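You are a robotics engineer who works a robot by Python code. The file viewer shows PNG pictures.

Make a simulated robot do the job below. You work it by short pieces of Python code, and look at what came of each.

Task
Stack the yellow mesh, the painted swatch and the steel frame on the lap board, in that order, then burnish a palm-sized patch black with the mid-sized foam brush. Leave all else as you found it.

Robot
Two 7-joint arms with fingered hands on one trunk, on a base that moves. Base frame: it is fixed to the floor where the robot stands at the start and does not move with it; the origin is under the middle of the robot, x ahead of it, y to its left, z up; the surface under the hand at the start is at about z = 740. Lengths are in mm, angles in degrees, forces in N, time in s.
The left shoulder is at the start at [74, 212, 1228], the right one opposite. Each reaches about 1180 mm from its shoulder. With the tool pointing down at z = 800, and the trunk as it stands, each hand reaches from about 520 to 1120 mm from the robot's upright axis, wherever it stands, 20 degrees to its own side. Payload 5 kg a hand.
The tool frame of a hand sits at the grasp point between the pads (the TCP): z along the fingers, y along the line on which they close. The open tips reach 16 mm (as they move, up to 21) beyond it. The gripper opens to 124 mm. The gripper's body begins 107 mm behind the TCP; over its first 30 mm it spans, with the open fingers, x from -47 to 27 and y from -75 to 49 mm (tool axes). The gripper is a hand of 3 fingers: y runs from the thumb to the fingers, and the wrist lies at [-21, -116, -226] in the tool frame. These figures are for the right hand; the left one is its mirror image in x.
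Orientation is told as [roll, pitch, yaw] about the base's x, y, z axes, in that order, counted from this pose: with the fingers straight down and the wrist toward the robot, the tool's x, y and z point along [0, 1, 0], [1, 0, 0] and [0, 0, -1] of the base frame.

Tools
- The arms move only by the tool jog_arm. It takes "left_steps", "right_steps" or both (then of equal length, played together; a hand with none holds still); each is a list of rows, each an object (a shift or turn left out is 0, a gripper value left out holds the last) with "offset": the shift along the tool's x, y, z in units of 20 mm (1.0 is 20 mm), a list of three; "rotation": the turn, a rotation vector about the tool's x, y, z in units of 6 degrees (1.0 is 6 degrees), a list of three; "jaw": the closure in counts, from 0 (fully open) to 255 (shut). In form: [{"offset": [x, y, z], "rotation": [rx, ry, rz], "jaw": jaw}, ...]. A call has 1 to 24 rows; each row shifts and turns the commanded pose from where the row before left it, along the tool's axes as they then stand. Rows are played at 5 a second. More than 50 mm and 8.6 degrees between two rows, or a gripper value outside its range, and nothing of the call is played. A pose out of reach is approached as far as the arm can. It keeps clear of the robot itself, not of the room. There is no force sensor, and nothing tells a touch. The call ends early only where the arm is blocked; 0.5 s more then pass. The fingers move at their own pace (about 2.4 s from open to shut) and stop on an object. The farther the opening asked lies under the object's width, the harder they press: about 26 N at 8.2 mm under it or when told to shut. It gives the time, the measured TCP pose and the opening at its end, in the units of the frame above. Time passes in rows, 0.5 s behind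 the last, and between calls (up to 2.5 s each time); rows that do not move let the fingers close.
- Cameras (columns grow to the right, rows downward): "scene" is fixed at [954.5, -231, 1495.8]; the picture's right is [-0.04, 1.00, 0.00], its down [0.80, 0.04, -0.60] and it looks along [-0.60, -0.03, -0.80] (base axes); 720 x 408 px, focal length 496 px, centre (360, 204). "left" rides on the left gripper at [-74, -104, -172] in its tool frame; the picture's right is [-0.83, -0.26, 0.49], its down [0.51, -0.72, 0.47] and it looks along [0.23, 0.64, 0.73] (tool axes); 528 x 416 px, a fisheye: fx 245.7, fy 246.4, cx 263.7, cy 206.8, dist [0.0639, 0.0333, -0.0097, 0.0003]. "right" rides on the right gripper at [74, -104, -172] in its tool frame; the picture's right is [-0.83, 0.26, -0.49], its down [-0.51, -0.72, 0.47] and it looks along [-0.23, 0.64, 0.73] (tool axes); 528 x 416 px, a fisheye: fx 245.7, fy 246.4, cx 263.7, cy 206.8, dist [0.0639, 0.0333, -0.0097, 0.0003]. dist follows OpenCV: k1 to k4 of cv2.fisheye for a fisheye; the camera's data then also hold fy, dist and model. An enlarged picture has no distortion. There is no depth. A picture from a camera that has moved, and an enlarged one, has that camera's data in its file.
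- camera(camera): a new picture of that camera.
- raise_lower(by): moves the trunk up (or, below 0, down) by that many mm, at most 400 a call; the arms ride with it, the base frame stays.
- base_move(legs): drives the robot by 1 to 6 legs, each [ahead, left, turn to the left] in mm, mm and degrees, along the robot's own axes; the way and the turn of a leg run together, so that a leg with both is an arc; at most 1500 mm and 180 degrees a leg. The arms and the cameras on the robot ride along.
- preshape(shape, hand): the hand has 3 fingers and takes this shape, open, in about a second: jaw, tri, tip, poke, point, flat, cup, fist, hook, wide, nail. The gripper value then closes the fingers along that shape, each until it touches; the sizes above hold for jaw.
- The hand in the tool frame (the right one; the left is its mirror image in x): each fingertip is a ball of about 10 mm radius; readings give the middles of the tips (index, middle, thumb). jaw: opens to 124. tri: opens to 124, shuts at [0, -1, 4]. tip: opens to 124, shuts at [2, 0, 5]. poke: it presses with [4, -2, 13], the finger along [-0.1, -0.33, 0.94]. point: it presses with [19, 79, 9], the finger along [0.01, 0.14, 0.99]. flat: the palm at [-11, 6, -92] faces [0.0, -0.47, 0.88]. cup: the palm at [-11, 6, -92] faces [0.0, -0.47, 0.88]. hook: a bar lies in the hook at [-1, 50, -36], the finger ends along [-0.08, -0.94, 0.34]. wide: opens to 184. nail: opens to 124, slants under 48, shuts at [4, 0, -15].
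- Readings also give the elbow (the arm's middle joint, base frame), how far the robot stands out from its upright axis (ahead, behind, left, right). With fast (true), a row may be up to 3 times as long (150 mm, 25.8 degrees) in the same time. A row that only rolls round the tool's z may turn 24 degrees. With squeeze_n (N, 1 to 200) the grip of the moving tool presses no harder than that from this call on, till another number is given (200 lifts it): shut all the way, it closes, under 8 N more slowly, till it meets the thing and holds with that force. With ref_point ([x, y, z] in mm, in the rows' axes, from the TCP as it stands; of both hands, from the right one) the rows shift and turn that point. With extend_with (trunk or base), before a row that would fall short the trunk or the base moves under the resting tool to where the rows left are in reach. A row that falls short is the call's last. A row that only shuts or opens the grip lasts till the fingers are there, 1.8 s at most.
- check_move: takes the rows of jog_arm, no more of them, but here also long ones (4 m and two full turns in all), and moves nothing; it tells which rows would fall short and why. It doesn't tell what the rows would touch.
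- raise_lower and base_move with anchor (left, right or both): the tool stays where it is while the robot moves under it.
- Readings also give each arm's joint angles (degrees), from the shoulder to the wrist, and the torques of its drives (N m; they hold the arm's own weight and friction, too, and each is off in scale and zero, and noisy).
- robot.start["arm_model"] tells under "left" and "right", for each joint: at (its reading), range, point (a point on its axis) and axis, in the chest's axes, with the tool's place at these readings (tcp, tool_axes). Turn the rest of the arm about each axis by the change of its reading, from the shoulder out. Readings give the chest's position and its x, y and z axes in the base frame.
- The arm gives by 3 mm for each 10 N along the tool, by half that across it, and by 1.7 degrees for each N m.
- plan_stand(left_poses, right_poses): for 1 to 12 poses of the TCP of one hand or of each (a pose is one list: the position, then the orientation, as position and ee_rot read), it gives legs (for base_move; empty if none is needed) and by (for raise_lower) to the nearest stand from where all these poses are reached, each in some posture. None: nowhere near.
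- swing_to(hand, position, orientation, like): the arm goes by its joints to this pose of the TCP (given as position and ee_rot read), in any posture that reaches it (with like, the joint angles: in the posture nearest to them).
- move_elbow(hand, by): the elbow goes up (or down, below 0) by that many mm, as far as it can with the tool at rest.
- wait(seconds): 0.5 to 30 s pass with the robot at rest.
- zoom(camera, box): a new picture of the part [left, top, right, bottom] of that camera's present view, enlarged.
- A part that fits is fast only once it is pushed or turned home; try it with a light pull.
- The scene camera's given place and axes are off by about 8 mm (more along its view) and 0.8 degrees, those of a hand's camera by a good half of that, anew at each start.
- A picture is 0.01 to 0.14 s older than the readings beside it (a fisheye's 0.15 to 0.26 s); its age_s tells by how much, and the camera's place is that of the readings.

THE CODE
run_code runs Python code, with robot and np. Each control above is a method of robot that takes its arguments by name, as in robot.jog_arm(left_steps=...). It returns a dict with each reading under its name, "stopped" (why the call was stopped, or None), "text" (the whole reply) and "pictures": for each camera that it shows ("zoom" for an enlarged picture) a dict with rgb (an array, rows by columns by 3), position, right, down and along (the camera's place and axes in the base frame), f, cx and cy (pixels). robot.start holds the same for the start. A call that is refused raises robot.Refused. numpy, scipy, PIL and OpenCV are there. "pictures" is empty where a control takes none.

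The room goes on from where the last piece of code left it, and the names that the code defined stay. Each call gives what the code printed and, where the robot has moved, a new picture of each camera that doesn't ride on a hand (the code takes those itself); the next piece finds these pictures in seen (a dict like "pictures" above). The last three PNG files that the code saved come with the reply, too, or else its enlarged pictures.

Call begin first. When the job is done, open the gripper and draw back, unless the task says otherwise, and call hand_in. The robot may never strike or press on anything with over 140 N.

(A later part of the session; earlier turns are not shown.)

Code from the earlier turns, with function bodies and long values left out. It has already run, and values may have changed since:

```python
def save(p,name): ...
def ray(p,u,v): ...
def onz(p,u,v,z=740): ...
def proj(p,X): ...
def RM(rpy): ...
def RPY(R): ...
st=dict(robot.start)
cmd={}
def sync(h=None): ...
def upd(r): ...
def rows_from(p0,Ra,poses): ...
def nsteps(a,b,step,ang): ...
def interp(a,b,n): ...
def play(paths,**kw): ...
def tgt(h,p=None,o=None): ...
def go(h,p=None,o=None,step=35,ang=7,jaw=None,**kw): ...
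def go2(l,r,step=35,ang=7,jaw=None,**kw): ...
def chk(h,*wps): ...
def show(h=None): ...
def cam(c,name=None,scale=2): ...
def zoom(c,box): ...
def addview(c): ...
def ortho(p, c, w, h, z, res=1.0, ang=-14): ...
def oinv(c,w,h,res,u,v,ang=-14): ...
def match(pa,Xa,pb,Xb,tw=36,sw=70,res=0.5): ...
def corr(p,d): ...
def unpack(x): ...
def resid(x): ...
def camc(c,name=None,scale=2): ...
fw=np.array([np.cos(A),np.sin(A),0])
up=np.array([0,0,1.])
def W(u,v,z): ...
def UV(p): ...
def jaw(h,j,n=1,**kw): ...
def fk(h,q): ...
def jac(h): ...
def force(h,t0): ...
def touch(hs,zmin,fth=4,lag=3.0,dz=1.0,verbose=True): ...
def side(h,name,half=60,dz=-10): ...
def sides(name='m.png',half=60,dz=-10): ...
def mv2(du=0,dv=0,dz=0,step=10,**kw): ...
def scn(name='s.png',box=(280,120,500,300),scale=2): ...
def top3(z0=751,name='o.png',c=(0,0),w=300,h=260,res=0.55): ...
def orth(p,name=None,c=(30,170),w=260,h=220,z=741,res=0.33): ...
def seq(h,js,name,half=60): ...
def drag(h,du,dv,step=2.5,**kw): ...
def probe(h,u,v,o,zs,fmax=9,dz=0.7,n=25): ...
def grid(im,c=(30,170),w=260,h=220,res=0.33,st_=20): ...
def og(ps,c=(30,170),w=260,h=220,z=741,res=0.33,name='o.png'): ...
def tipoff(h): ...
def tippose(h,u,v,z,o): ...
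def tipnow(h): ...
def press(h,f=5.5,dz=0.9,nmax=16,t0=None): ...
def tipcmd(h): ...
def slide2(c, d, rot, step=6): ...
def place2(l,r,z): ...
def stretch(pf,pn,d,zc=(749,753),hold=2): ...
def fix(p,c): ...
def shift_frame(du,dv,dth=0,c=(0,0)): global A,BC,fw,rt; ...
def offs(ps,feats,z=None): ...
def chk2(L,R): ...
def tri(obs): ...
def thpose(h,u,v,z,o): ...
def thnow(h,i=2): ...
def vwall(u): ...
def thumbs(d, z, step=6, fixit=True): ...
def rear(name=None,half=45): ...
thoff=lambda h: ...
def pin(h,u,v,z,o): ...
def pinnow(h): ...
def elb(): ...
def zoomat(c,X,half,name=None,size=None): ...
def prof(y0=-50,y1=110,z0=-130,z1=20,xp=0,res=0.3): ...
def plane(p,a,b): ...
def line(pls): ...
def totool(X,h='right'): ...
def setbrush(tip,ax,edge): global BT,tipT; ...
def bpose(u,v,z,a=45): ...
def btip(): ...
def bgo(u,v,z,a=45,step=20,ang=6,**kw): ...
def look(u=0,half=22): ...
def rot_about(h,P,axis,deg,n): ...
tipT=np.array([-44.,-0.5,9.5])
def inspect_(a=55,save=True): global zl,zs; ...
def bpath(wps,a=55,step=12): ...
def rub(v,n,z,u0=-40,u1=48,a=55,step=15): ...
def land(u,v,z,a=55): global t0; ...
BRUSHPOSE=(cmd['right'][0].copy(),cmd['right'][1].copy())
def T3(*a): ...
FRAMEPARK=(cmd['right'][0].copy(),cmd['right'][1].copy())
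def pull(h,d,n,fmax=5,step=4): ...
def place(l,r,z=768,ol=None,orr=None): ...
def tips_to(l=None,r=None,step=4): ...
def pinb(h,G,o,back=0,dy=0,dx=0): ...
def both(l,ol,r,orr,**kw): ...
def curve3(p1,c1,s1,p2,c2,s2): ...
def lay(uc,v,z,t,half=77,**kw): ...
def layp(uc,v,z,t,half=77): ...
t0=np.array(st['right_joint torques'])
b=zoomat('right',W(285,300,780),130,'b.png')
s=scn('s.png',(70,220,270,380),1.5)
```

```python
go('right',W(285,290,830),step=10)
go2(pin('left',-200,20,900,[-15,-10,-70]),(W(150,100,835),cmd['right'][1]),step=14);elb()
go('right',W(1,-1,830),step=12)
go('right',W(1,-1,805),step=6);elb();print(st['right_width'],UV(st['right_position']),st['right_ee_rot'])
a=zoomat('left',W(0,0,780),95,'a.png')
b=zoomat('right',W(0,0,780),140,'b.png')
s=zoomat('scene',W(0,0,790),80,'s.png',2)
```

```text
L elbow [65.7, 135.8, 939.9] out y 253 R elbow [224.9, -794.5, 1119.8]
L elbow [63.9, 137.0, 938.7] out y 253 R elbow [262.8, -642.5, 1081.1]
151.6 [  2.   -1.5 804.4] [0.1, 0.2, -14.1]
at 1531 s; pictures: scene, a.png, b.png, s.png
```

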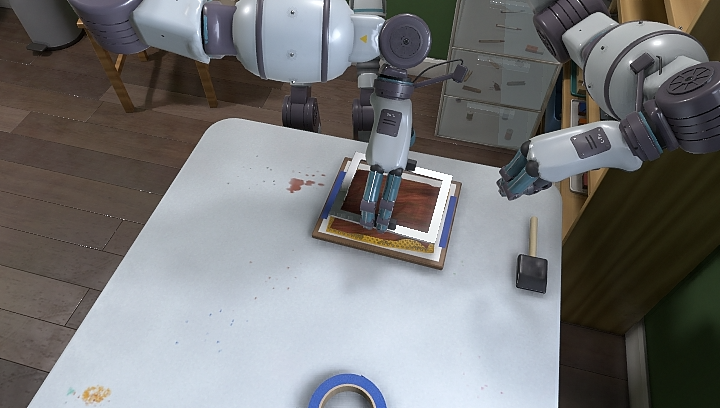

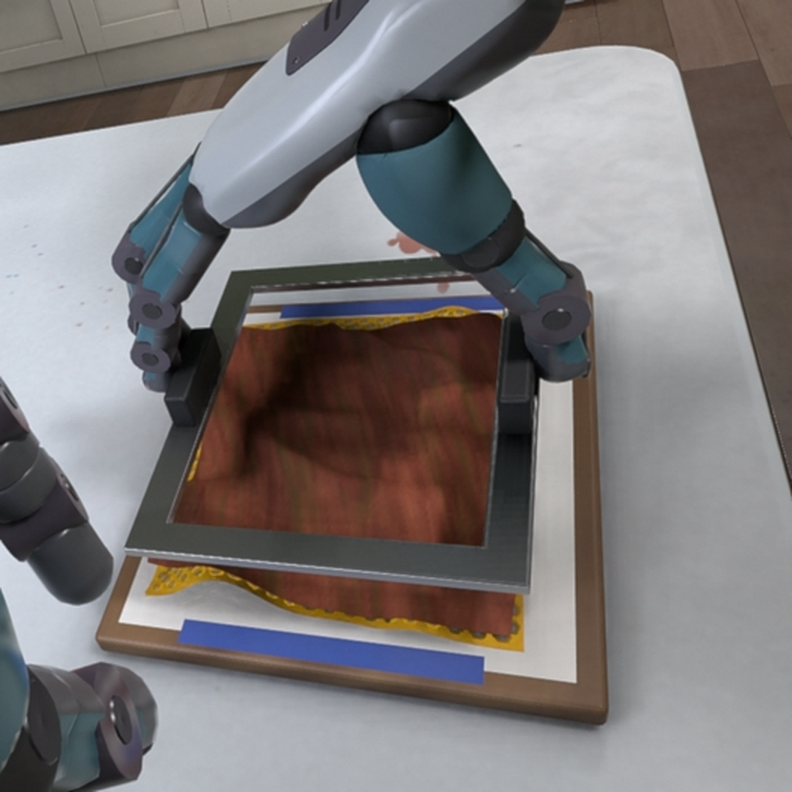

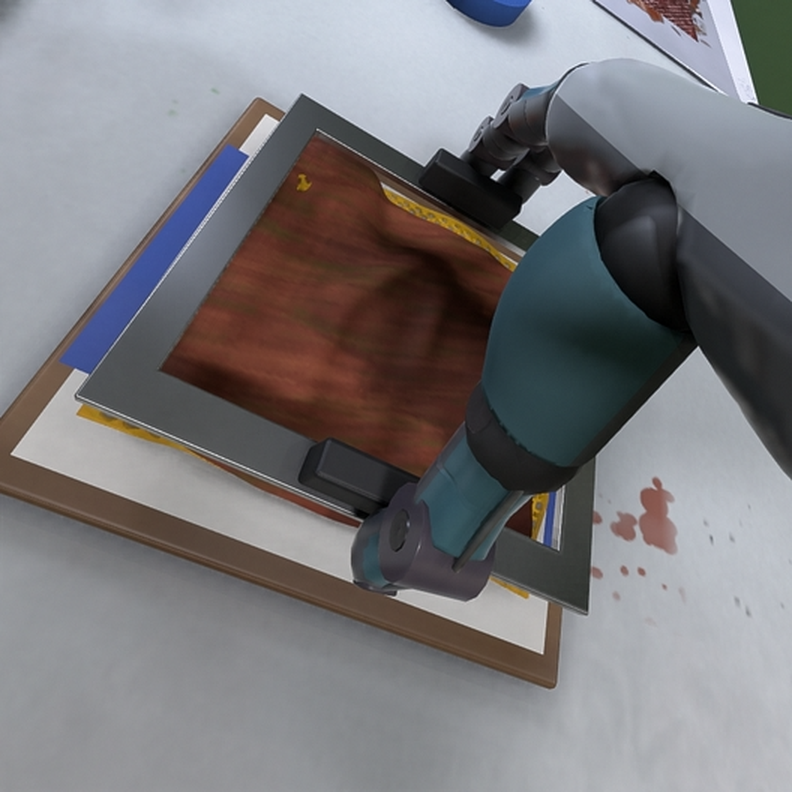

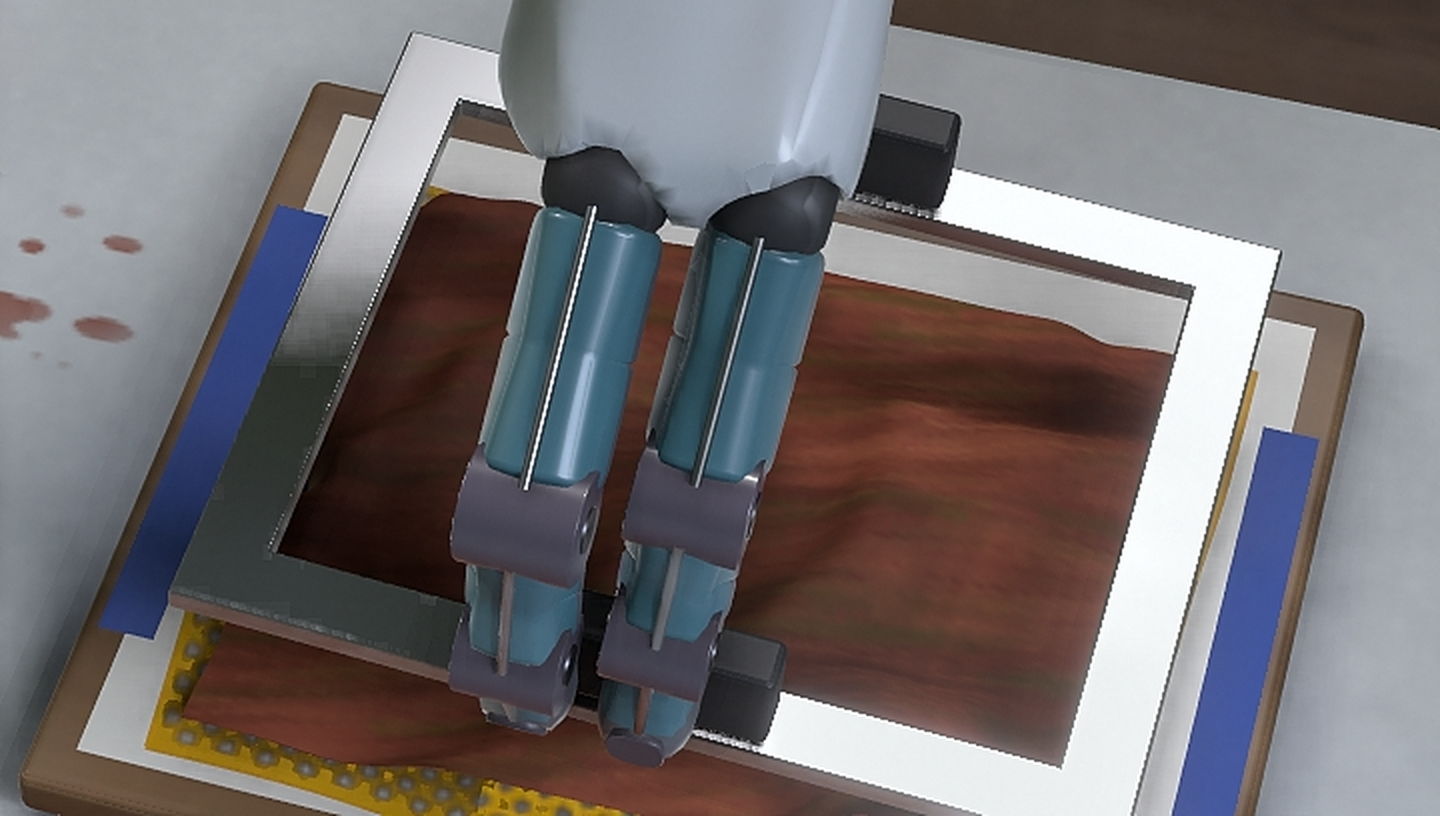

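```python
T3((a,(530,586),1.5),(b,(77,397),1.5),(s,(1281,251),2))
T3((a,(126,547),1.5),(b,(302,94),1.5))
T3((b,(587,611),1.5),(s,(412,32),2))
T3((a,(232,271),1.5),(s,(170,592),2))
print('board');T3((a,(577,683),1.5),(b,(10,455),1.5),(s,(1316,327),2));T3((b,(543,655),1.5),(s,(342,114),2))
print('mesh NL');T3((a,(524,651),1.5),(b,(75,414),1.5),(s,(1258,372),2))
```

```text
[-99.3 -74.9 789.4] [2.3, 2.5, 2.6]
[-95.7  78.6 788.9] [2.4, 2.4]
[ 88.4 -74.7 800.9] [2.0, 2.0]
[ 91.8  75.7 793. ] [1.5, 1.5]
board
[-110.1  -91.2  749. ] [2.0, 2.2, 2.1]
[109.7 -88.6 753.6] [1.7, 1.7]
mesh NL
[-100.6  -73.9  750.6] [2.0, 2.1, 1.9]
at 1531 s; pictures: none, as the robot has not moved
```

```python
go('right',W(2,-1,790),[0,0,-13.2],step=4)
t0=np.array(st['right_joint torques'])
for z in (785,781,778,775,773,771,769.5,768,766.5,765):
    go('right',W(2,-1,z),step=2);f=force('right',t0);print(z,st['right_position'][2],f,st['right_width'])
    if f[2]>6.0:break
a=zoomat('left',W(0,0,760),85,'a.png')
s=zoomat('scene',W(0,0,765),75,'s.png',2)
```

```text
785 783.4 [-0.5 -0.1  2.2] 152.1
781 780.8 [-0.8 -0.9  2.8] 152.1
778 778.4 [-0.7 -0.   1.3] 152.0
775 774.2 [-0.8 -0.5  2.5] 152.1
773 772.2 [-0.9 -0.7  1.8] 152.1
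771 770.7 [-0.6 -0.7  3.7] 152.1
769.5 770.4 [-0.6 -0.3  5.2] 152.5
768 770.0 [0.3 0.1 6.6] 152.2
at 1537 s; pictures: scene, a.png, s.png
```

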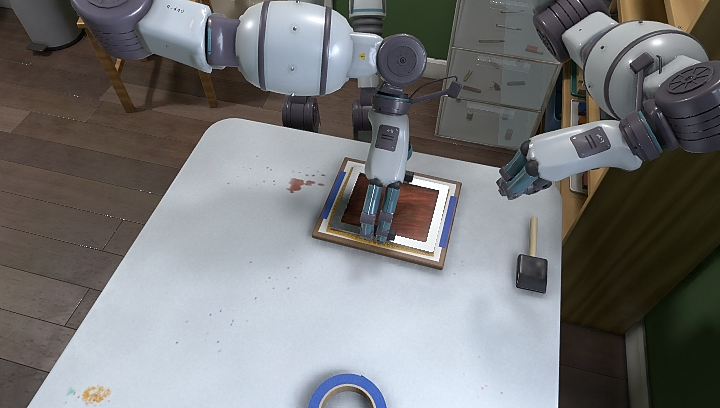

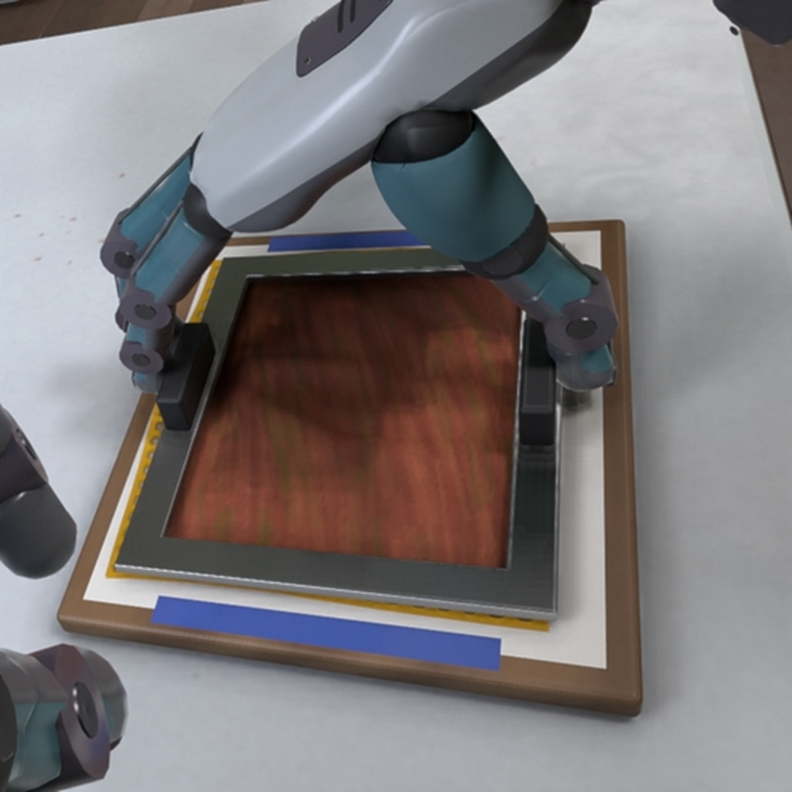

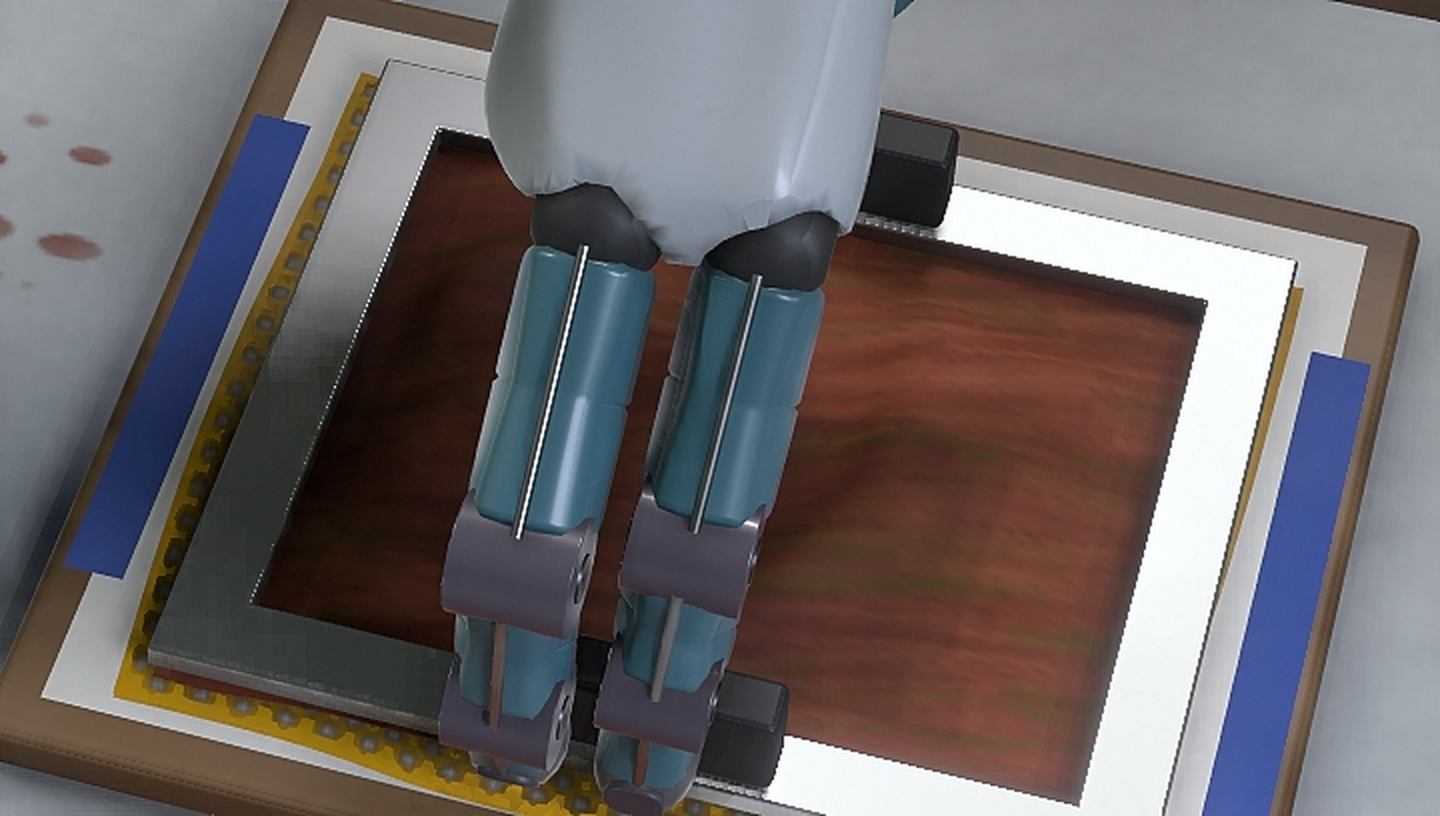

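```python
for z in (766.5,765.3):
    go('right',W(2,-1,z),step=2);f=force('right',t0);print(z,st['right_position'][2],f,st['right_width'])
    if f[2]>11:break
go('right',W(2,-1,768),step=2);print(force('right',t0),st['right_position'][2])
for j in (50,36,20):
    jaw('right',j,1);print(j,st['right_width'])
go('right',W(2,-1,800),step=6)
go('right',W(120,0,880),[10,0,0],step=20)
a=zoomat('left',W(0,0,760),85,'a.png')
b=zoomat('right',W(0,0,760),100)
s=zoomat('scene',W(0,0,760),75,'s.png',2)
og([a,s],c=(0,0),w=260,h=220,z=759,res=0.37,name='o.png')
```

```text
766.5 769.1 [ 0.2 -0.   8.8] 152.3
765.3 768.8 [-0.2  0.3 11.3] 152.3
[1.4 0.8 7.1] 769.2
50 151.6
36 156.6
20 169.7
at 1545 s; pictures: scene, a.png, s.png, o.png
```

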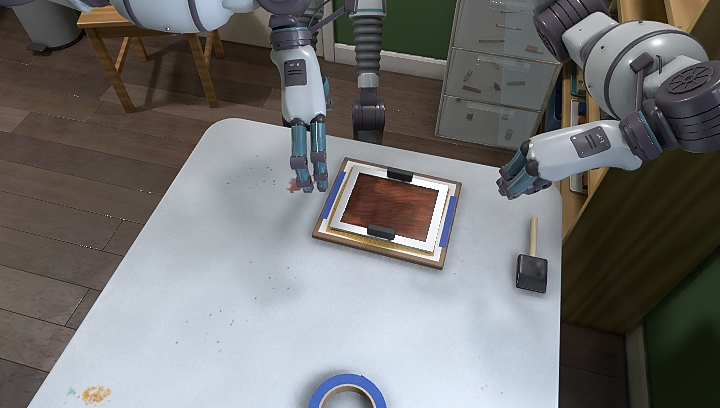

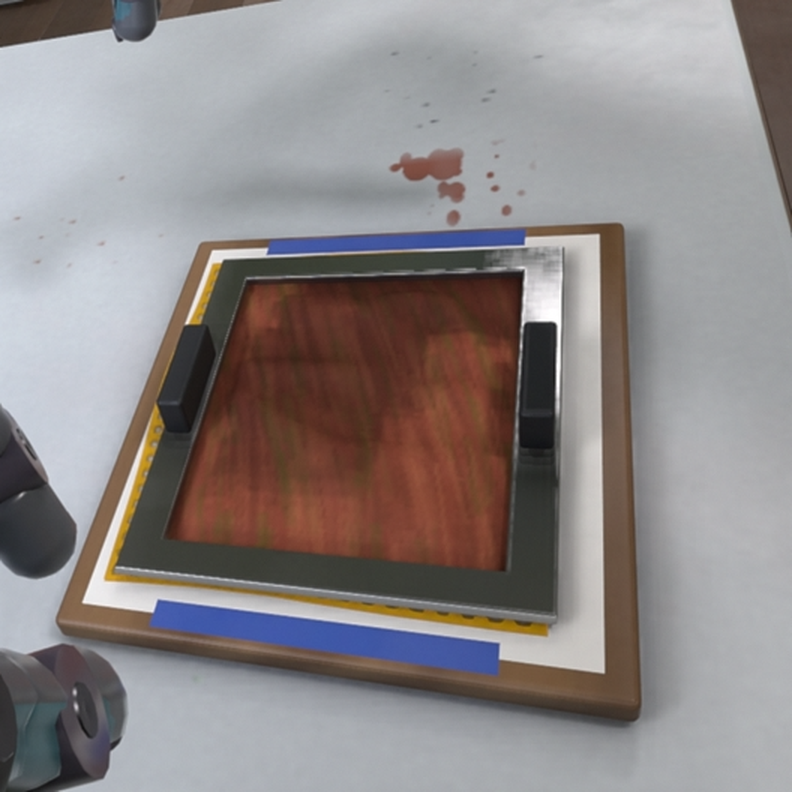

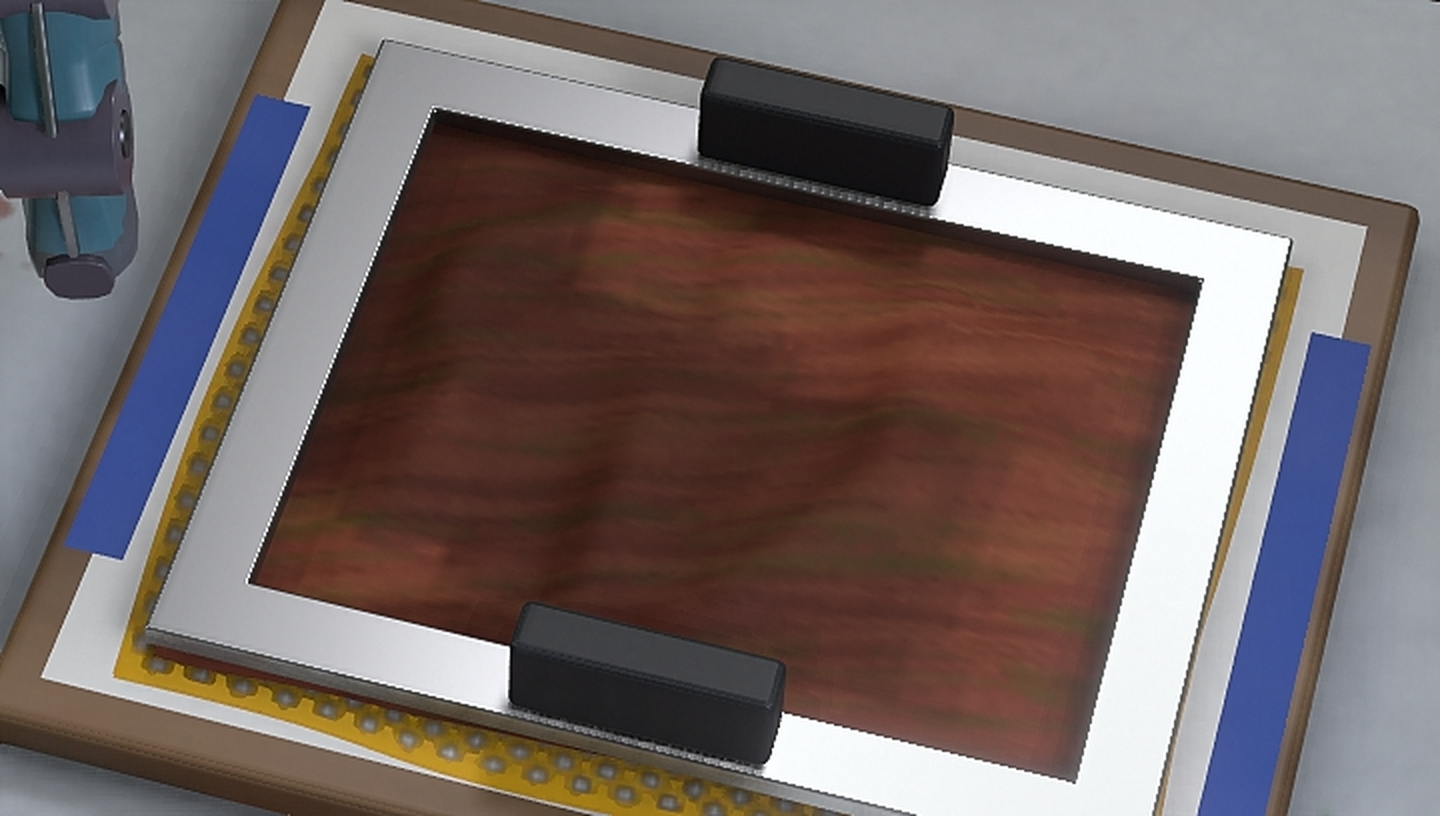

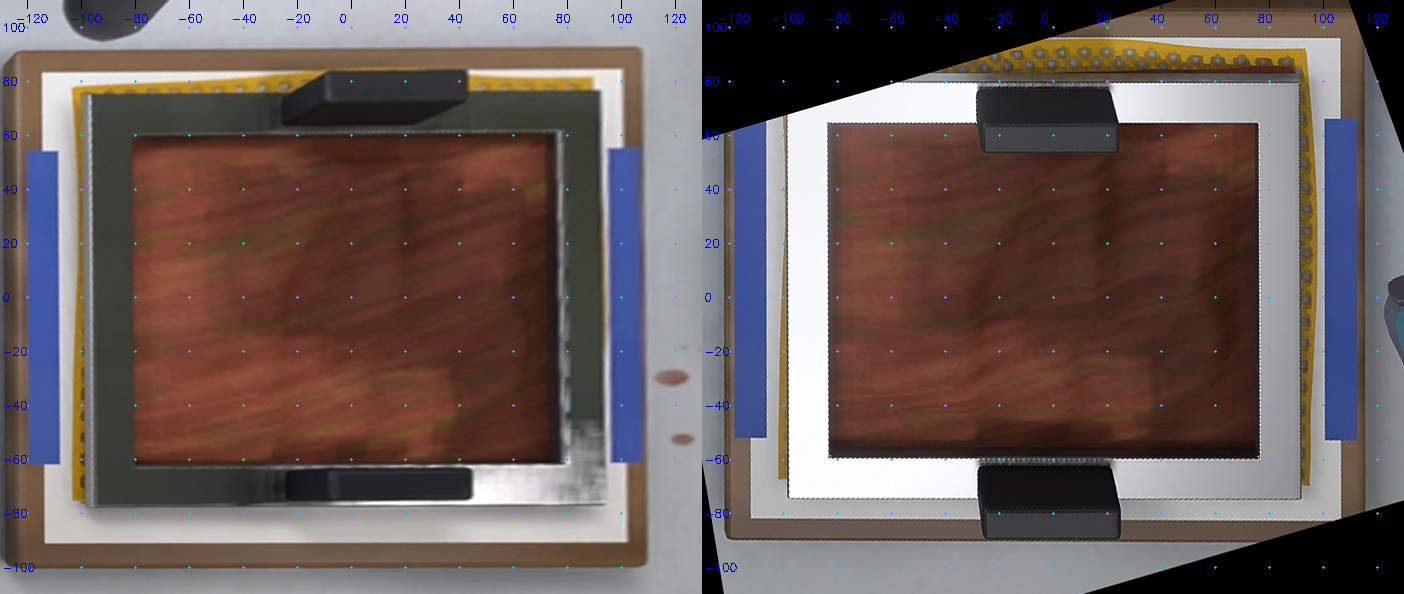

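```python
print(tipT,BT,BRUSHPOSE)
R=BRUSHPOSE[1];print(robot.plan_stand(right_poses=[list(BRUSHPOSE[0])+list(RPY(R))])['text'][:400])
print(robot.start['arm_model']['right'])
```

```text
[-44.   -0.5   9.5] [[-1. -0. -0.]
 [-0.  1. -0.]
 [ 0. -0. -1.]] (array([506.9,  42.3, 756.8]), array([[-1. ,  0.2,  0. ],
       [ 0.2,  1. , -0. ],
       [-0. , -0. , -1. ]]))
legs: [[150.0, 75.0, 0.0]]
by: 0.0
{'at': [4.33, 75.8, 27.92, 120.8, 65.08, -65.82, 25.88], 'range': [[-66.0, 170.0], [-23.0, 147.0], [-147.0, 147.0], [2.0, 144.0], [-164.0, 164.0], [-115.0, 115.0], [-172.0, 172.0]], 'point': [[20.0, -128.0, 0.0], [20.0, -211.7, 0.0], [22.7, -350.9, -35.1], [59.3, -679.6, -98.4], [176.8, -655.5, -15.7], [392.4, -536.0, 156.0], [442.3, -536.1, 132.8]], 'axis': [[0.0, -1.0, 0.0], [-0.9971, 0.0, -0.0756], [0.0185, -0.9694, -0.2447], [-0.5317, -0.2168, 0.8187], [0.7178, 0.3977, 0.5715], [0.1836, -0.8999, 0.3956], [0.9066, -0.0004, -0.4219]], 'slides': [False, False, False, False, False, False, False], 'tcp': [600.6, -514.8, 11.4], 'tool_axes': [[0.0005, 1.0, 0.0001], [0.8826, -0.0005, 0.4702], [0.4702, -0.0001, -0.8826]]}
at 1545 s; pictures: scene
```

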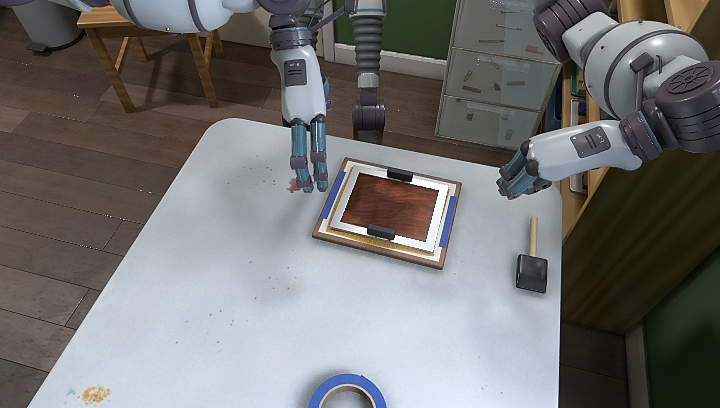

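```python
go('left',*pin('left',-170,-40,930,[-10,-10,-45]),step=20);elb()
r=upd(robot.move_elbow(hand='left',by=-80));elb();sync('left')
go('left',*pin('left',-160,-140,960,[-5,-20,-25]),step=20);elb()
print(chk('left',pin('left',-190,-215,980,[0,-25,-15]))[:300])
upd(robot.preshape(shape='jaw',hand='right'));sync('right')
P,R=BRUSHPOSE
print(chk('right',(W(-60,80,900),[0,0,50]),(P+110*up,R),(P,R))[:900]);show()
```

```text
L elbow [-51.2, 171.4, 902.5] out y 260 R elbow [209.7, -823.4, 1124.2]
L elbow [25.2, 2.7, 825.9] out y 198 R elbow [209.7, -823.4, 1124.2]
L elbow [-133.2, 45.9, 795.4] out y 183 R elbow [209.7, -823.4, 1124.2]
every row is in reach
left fingertips at the last pose, as now bent (base frame): [[246.0, 23.0, 989.0], [204.0, 50.0, 1035.0], [211.0, 34.0, 974.0]]
every row is in reach
right fingertips at the last pose, as now bent (base frame): [[515.0, 113.0, 754.0], [538.0, 109.0, 753.0], [493.0, -30.0, 755.0]]
left pos [294.4, -17.3, 965.8] rot [-4.7, -19.8, -25.2] cmd [292.7 -15.1 965.6] [ -5. -20. -25.] w 19.8 
   q [31.1, 22.5, 30.0, 134.1, 61.3, -92.7, -15.0] elb [-133.2, 45.9, 795.4] tips [[-1.4, 19.5, 5.0], [13.1, -4.0, -56.4], [-0.1, -19.0, 2.9]]
right pos [361.0, -322.8, 879.6] rot [10.0, -0.1, 0.1] cmd [ 361.  -322.8  879.6] [10.  -0.1  0.1] w 116.3 
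   q [103.5, 35.6, -92.3, 124.9, 36.4, -80.4, 97.2] elb [209.7, -823.4, 1124.2] tips [[7.4, 71.6, 2.7], [-16.5, 73.1, 3.8], [1.1, -71.7, 1.2]]
at 1552 s; pictures: scene
```

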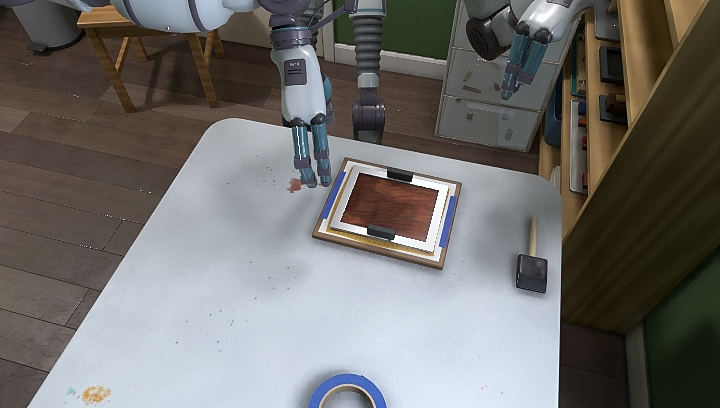

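```python
go('left',*pin('left',-180,-200,975,[0,-25,-15]),step=20);elb()
go('right',W(-60,80,900),[0,0,50],step=25,jaw=128)
go('right',P+110*up,R,step=25);elb()
go('right',P+50*up,R,step=12);show('right')
b=zoomat('right',W(-268,52,750),70,'b.png')
s=zoomat('scene',W(-268,40,760),50,'s.png',1.5)
og([b,s],c=(-268,30),w=150,h=220,z=758,res=0.33,name='o.png')
```

```text
L elbow [-197.2, 13.2, 775.1] out y 165 R elbow [209.7, -823.4, 1124.2]
L elbow [-194.2, 14.7, 779.6] out y 166 R elbow [269.8, -448.8, 1135.1]
right pos [506.8, 40.6, 807.1] rot [-1.9, 0.0, 78.2] cmd [506.9  42.3 806.8] [-2.   0.  78.3] w 61.8 
   q [102.6, -11.9, -90.7, 48.2, 88.8, -46.2, -23.0] elb [256.5, -444.7, 1104.6] tips [[8.8, 39.4, 5.4], [-16.1, 40.5, 5.4], [0.1, -42.6, 3.1]]
at 1562 s; pictures: scene, b.png, s.png, o.png
```

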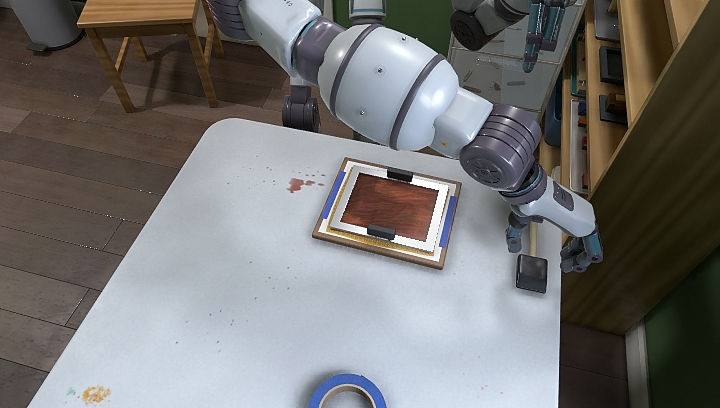

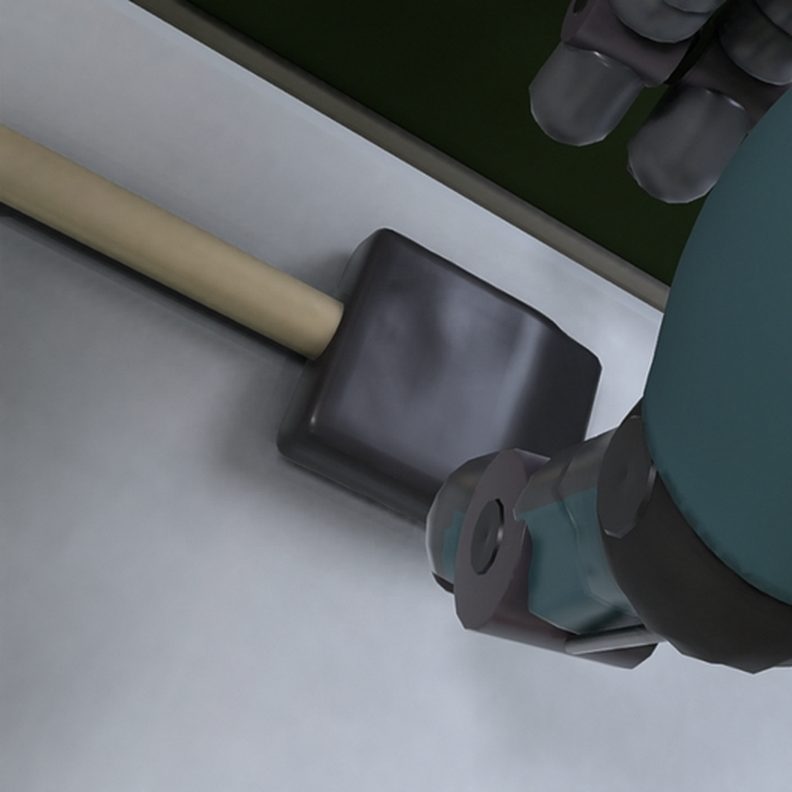

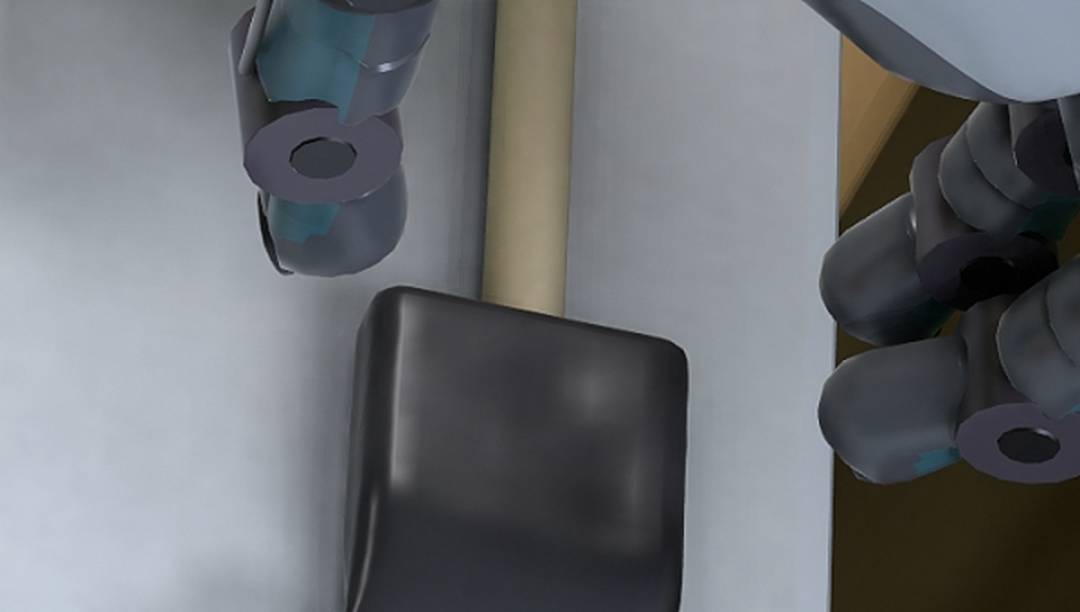

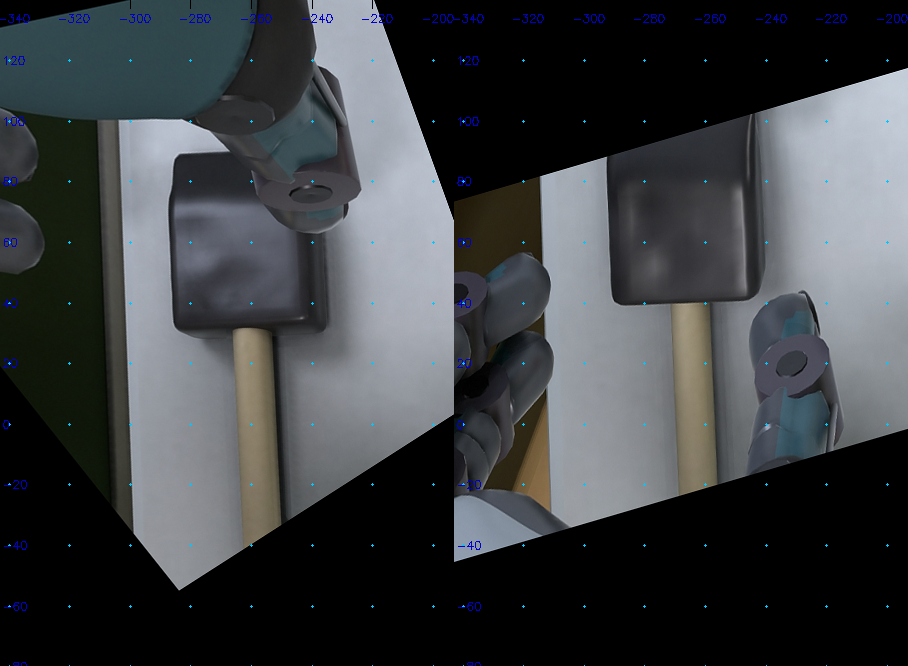

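```python
t0=np.array(st['right_joint torques'])
go('right',P+15*up,R,step=8);print(force('right',t0))
go('right',P+0*up,R,step=4);print(force('right',t0),st['right_position'])
jaw('right',150,1,squeeze_n=7);print(st['right_width'])
jaw('right',255,2,squeeze_n=7);print(st['right_width'],st['right_fingertips'])
jaw('right',255,2,squeeze_n=16);print(st['right_width'])
jaw('right',255,2,squeeze_n=22);print(st['right_width'],st['right_fingertips'],force('right',t0))
go('right',P+30*up,R,step=5);print(st['right_width'],st['right_fingertips'])
b=zoomat('right',W(-268,52,775),70,'b.png')
s=zoomat('scene',W(-268,40,770),50,'s.png',1.5)
```

```text
[ 0.7 -0.9  1.2]
[ 1.1 -0.9  1.2] [507.7, 41.8, 756.8]
51.5
46.7 [[8.5, 33.4, 4.6], [-16.3, 33.1, 5.4], [0.0, -32.6, 2.4]]
44.5
44.1 [[7.9, 31.0, 5.4], [-16.0, 32.4, 4.8], [0.0, -32.6, 2.4]] [-0.4 -3.   2.9]
43.2 [[7.9, 31.0, 5.4], [-16.0, 32.4, 4.8], [0.2, -33.4, 4.2]]
at 1569 s; pictures: scene, b.png, s.png
```

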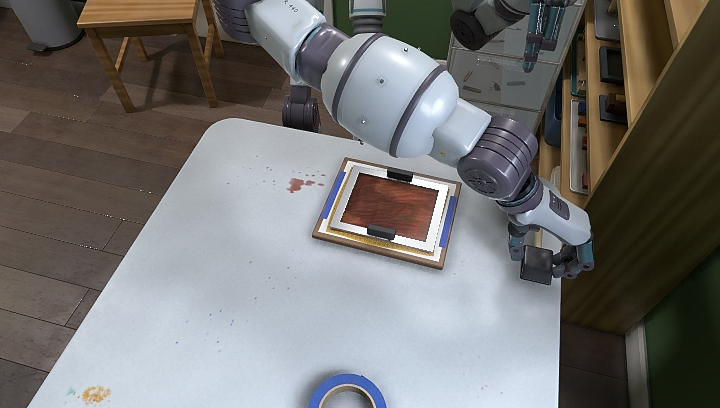

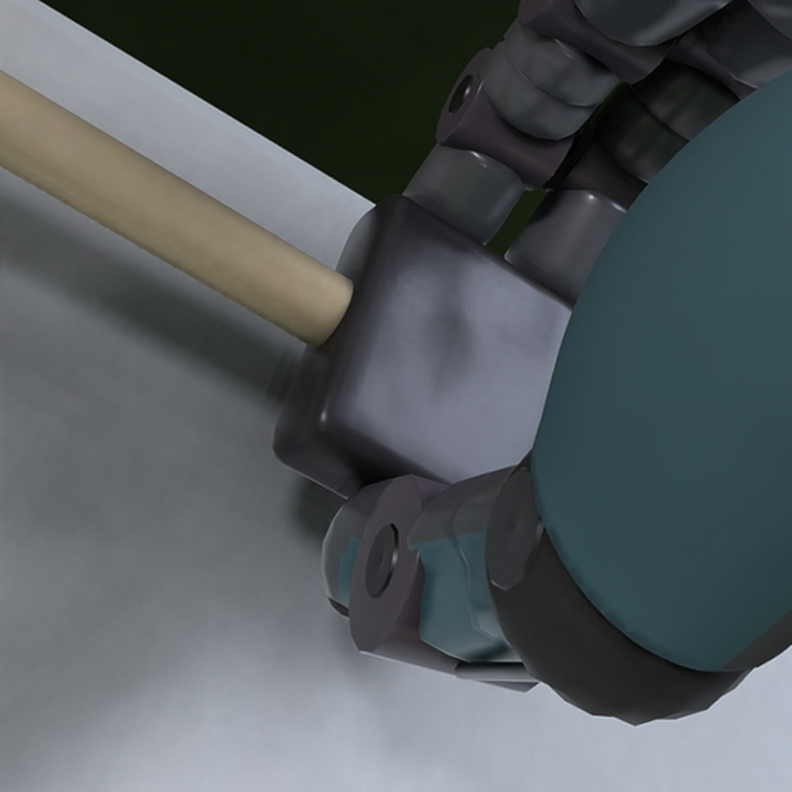

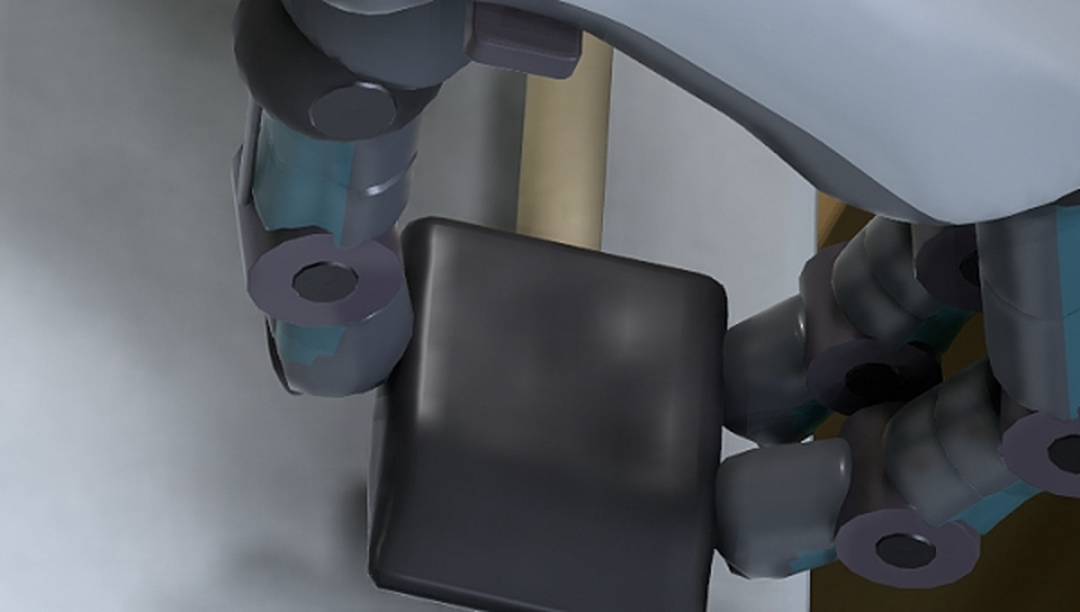

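```python
go('right',P+110*up,R,step=12)
go('right',W(-60,90,900),[0,0,50],step=20)
go('right',W(120,40,900),[20,0,10],step=20)
bgo(175,0,830,55,step=20);print(btip(),st['right_width'],st['right_fingertips']);elb()
go('left',*pin('left',-150,-110,950,[-20,-10,-18]),step=20);elb()
jaw('left',12,1);print(st['left_width'],st['left_fingertips'])
for rl in (-55,-65):
    print(rl,chk('left',(W(-60,-20,860),[rl,0,-14]),(W(-20,0,784),[rl,0,-14]))[:400])
s=zoomat('scene',W(175,0,850),60,'s.png',1.5)
a=zoomat('left',W(175,0,850),50,'a.png')
```

```text
[176.6   0.7 828.3] 44.0 [[7.9, 31.0, 5.4], [-14.9, 32.8, 4.2], [-1.2, -32.3, 2.9]]
L elbow [-199.8, 11.8, 778.8] out y 165 R elbow [48.3, -937.2, 1014.3]
L elbow [-92.8, 69.9, 816.5] out y 196 R elbow [48.3, -937.2, 1014.3]
112.5 [[-0.8, 64.5, 5.4], [13.1, -4.0, -56.4], [0.0, -69.9, 3.9]]
-55 every row is in reach
left fingertips at the last pose, as now bent (base frame): [[460.0, -207.0, 781.0], [407.0, -134.0, 806.0], [330.0, -173.0, 782.0]]
-65 every row is in reach
left fingertips at the last pose, as now bent (base frame): [[460.0, -207.0, 782.0], [408.0, -131.0, 796.0], [330.0, -173.0, 782.0]]
at 1585 s; pictures: scene, s.png, a.png
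```

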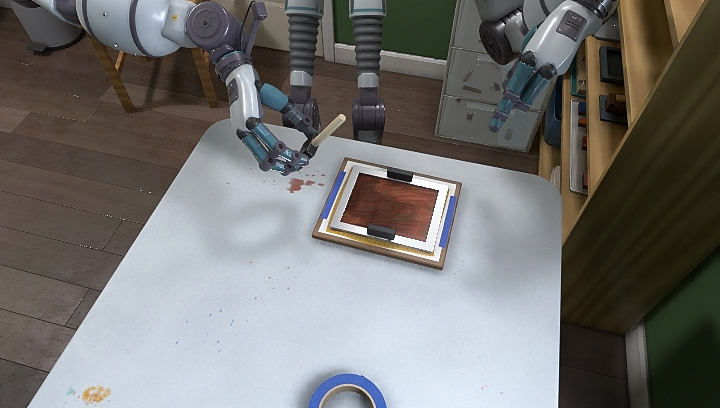

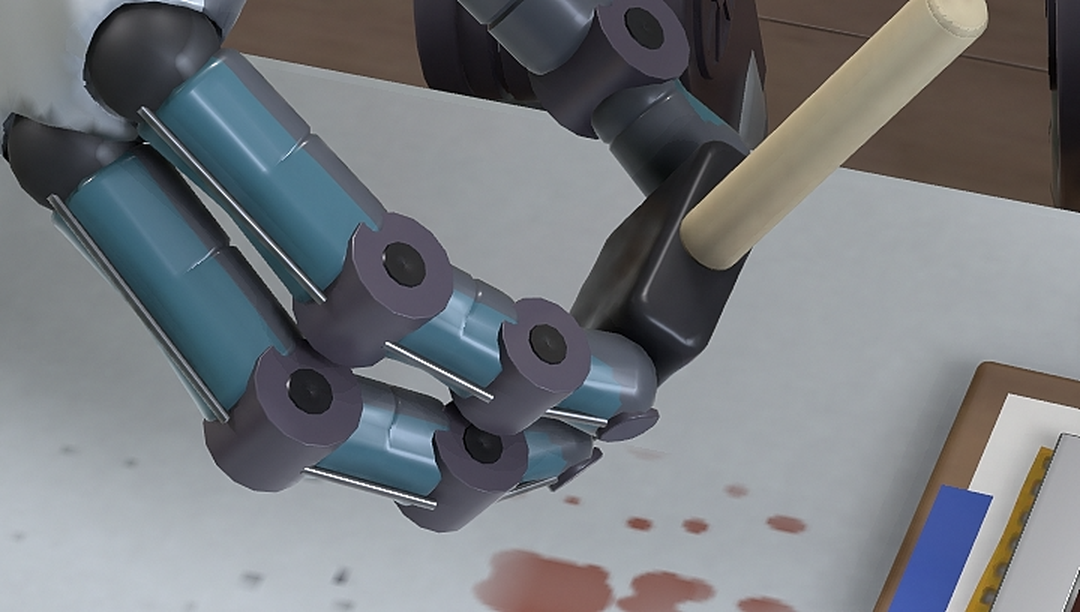

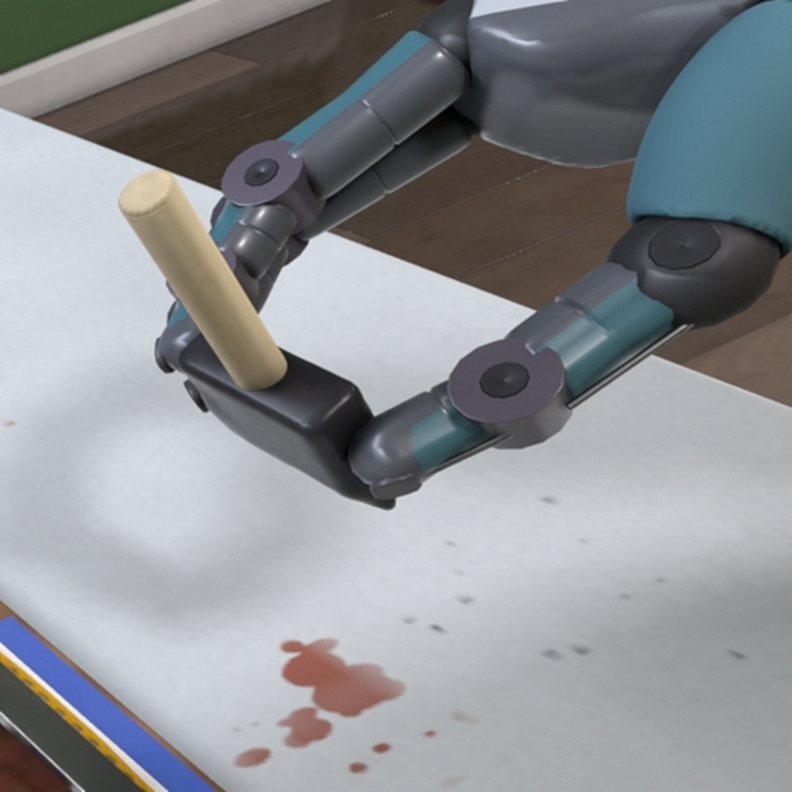

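```python
OC=[-62,0,-14]
jaw('left',7,1);print(st['left_width'],st['left_fingertips'])
def clamp_pose(u,v,z,o=OC):
    R=RM(o);ft=np.array(st['left_fingertips']);m=(ft[0]+ft[2])/2
    return W(u,v,z)-R@m,R
def ltips():
    R=RM(st['left_ee_rot']);P=np.array(st['left_position']);return [UV(P+R@np.array(t)) for t in st['left_fingertips']]
go('left',*clamp_pose(-70,-30,880,[-45,0,-14]),step=20);elb()
go('left',*clamp_pose(-19,0.7,830),step=15);elb()
go('left',*clamp_pose(-19,0.7,800),step=8);elb();print(ltips())
a=zoomat('left',W(0,0,765),120,'a.png')
b=zoomat('right',W(-20,0,775),70,'b.png')
s=zoomat('scene',W(-20,0,775),75,'s.png',2)
```

```text
118.9 [[-0.4, 68.5, 4.1], [13.1, -4.0, -56.4], [-0.2, -71.1, 2.1]]
L elbow [-55.6, -5.3, 788.9] out y 153 R elbow [48.3, -937.2, 1014.3]
L elbow [-76.0, -33.0, 776.5] out y 127 R elbow [49.9, -936.3, 1016.7]
L elbow [-82.6, -37.1, 775.5] out y 125 R elbow [49.9, -936.3, 1016.7]
[array([-17.8,  71.4, 798.8]), array([-77.4,  -1.2, 815.1]), array([-19.1, -68.2, 799.8])]
at 1590 s; pictures: scene, a.png, b.png, s.png
```

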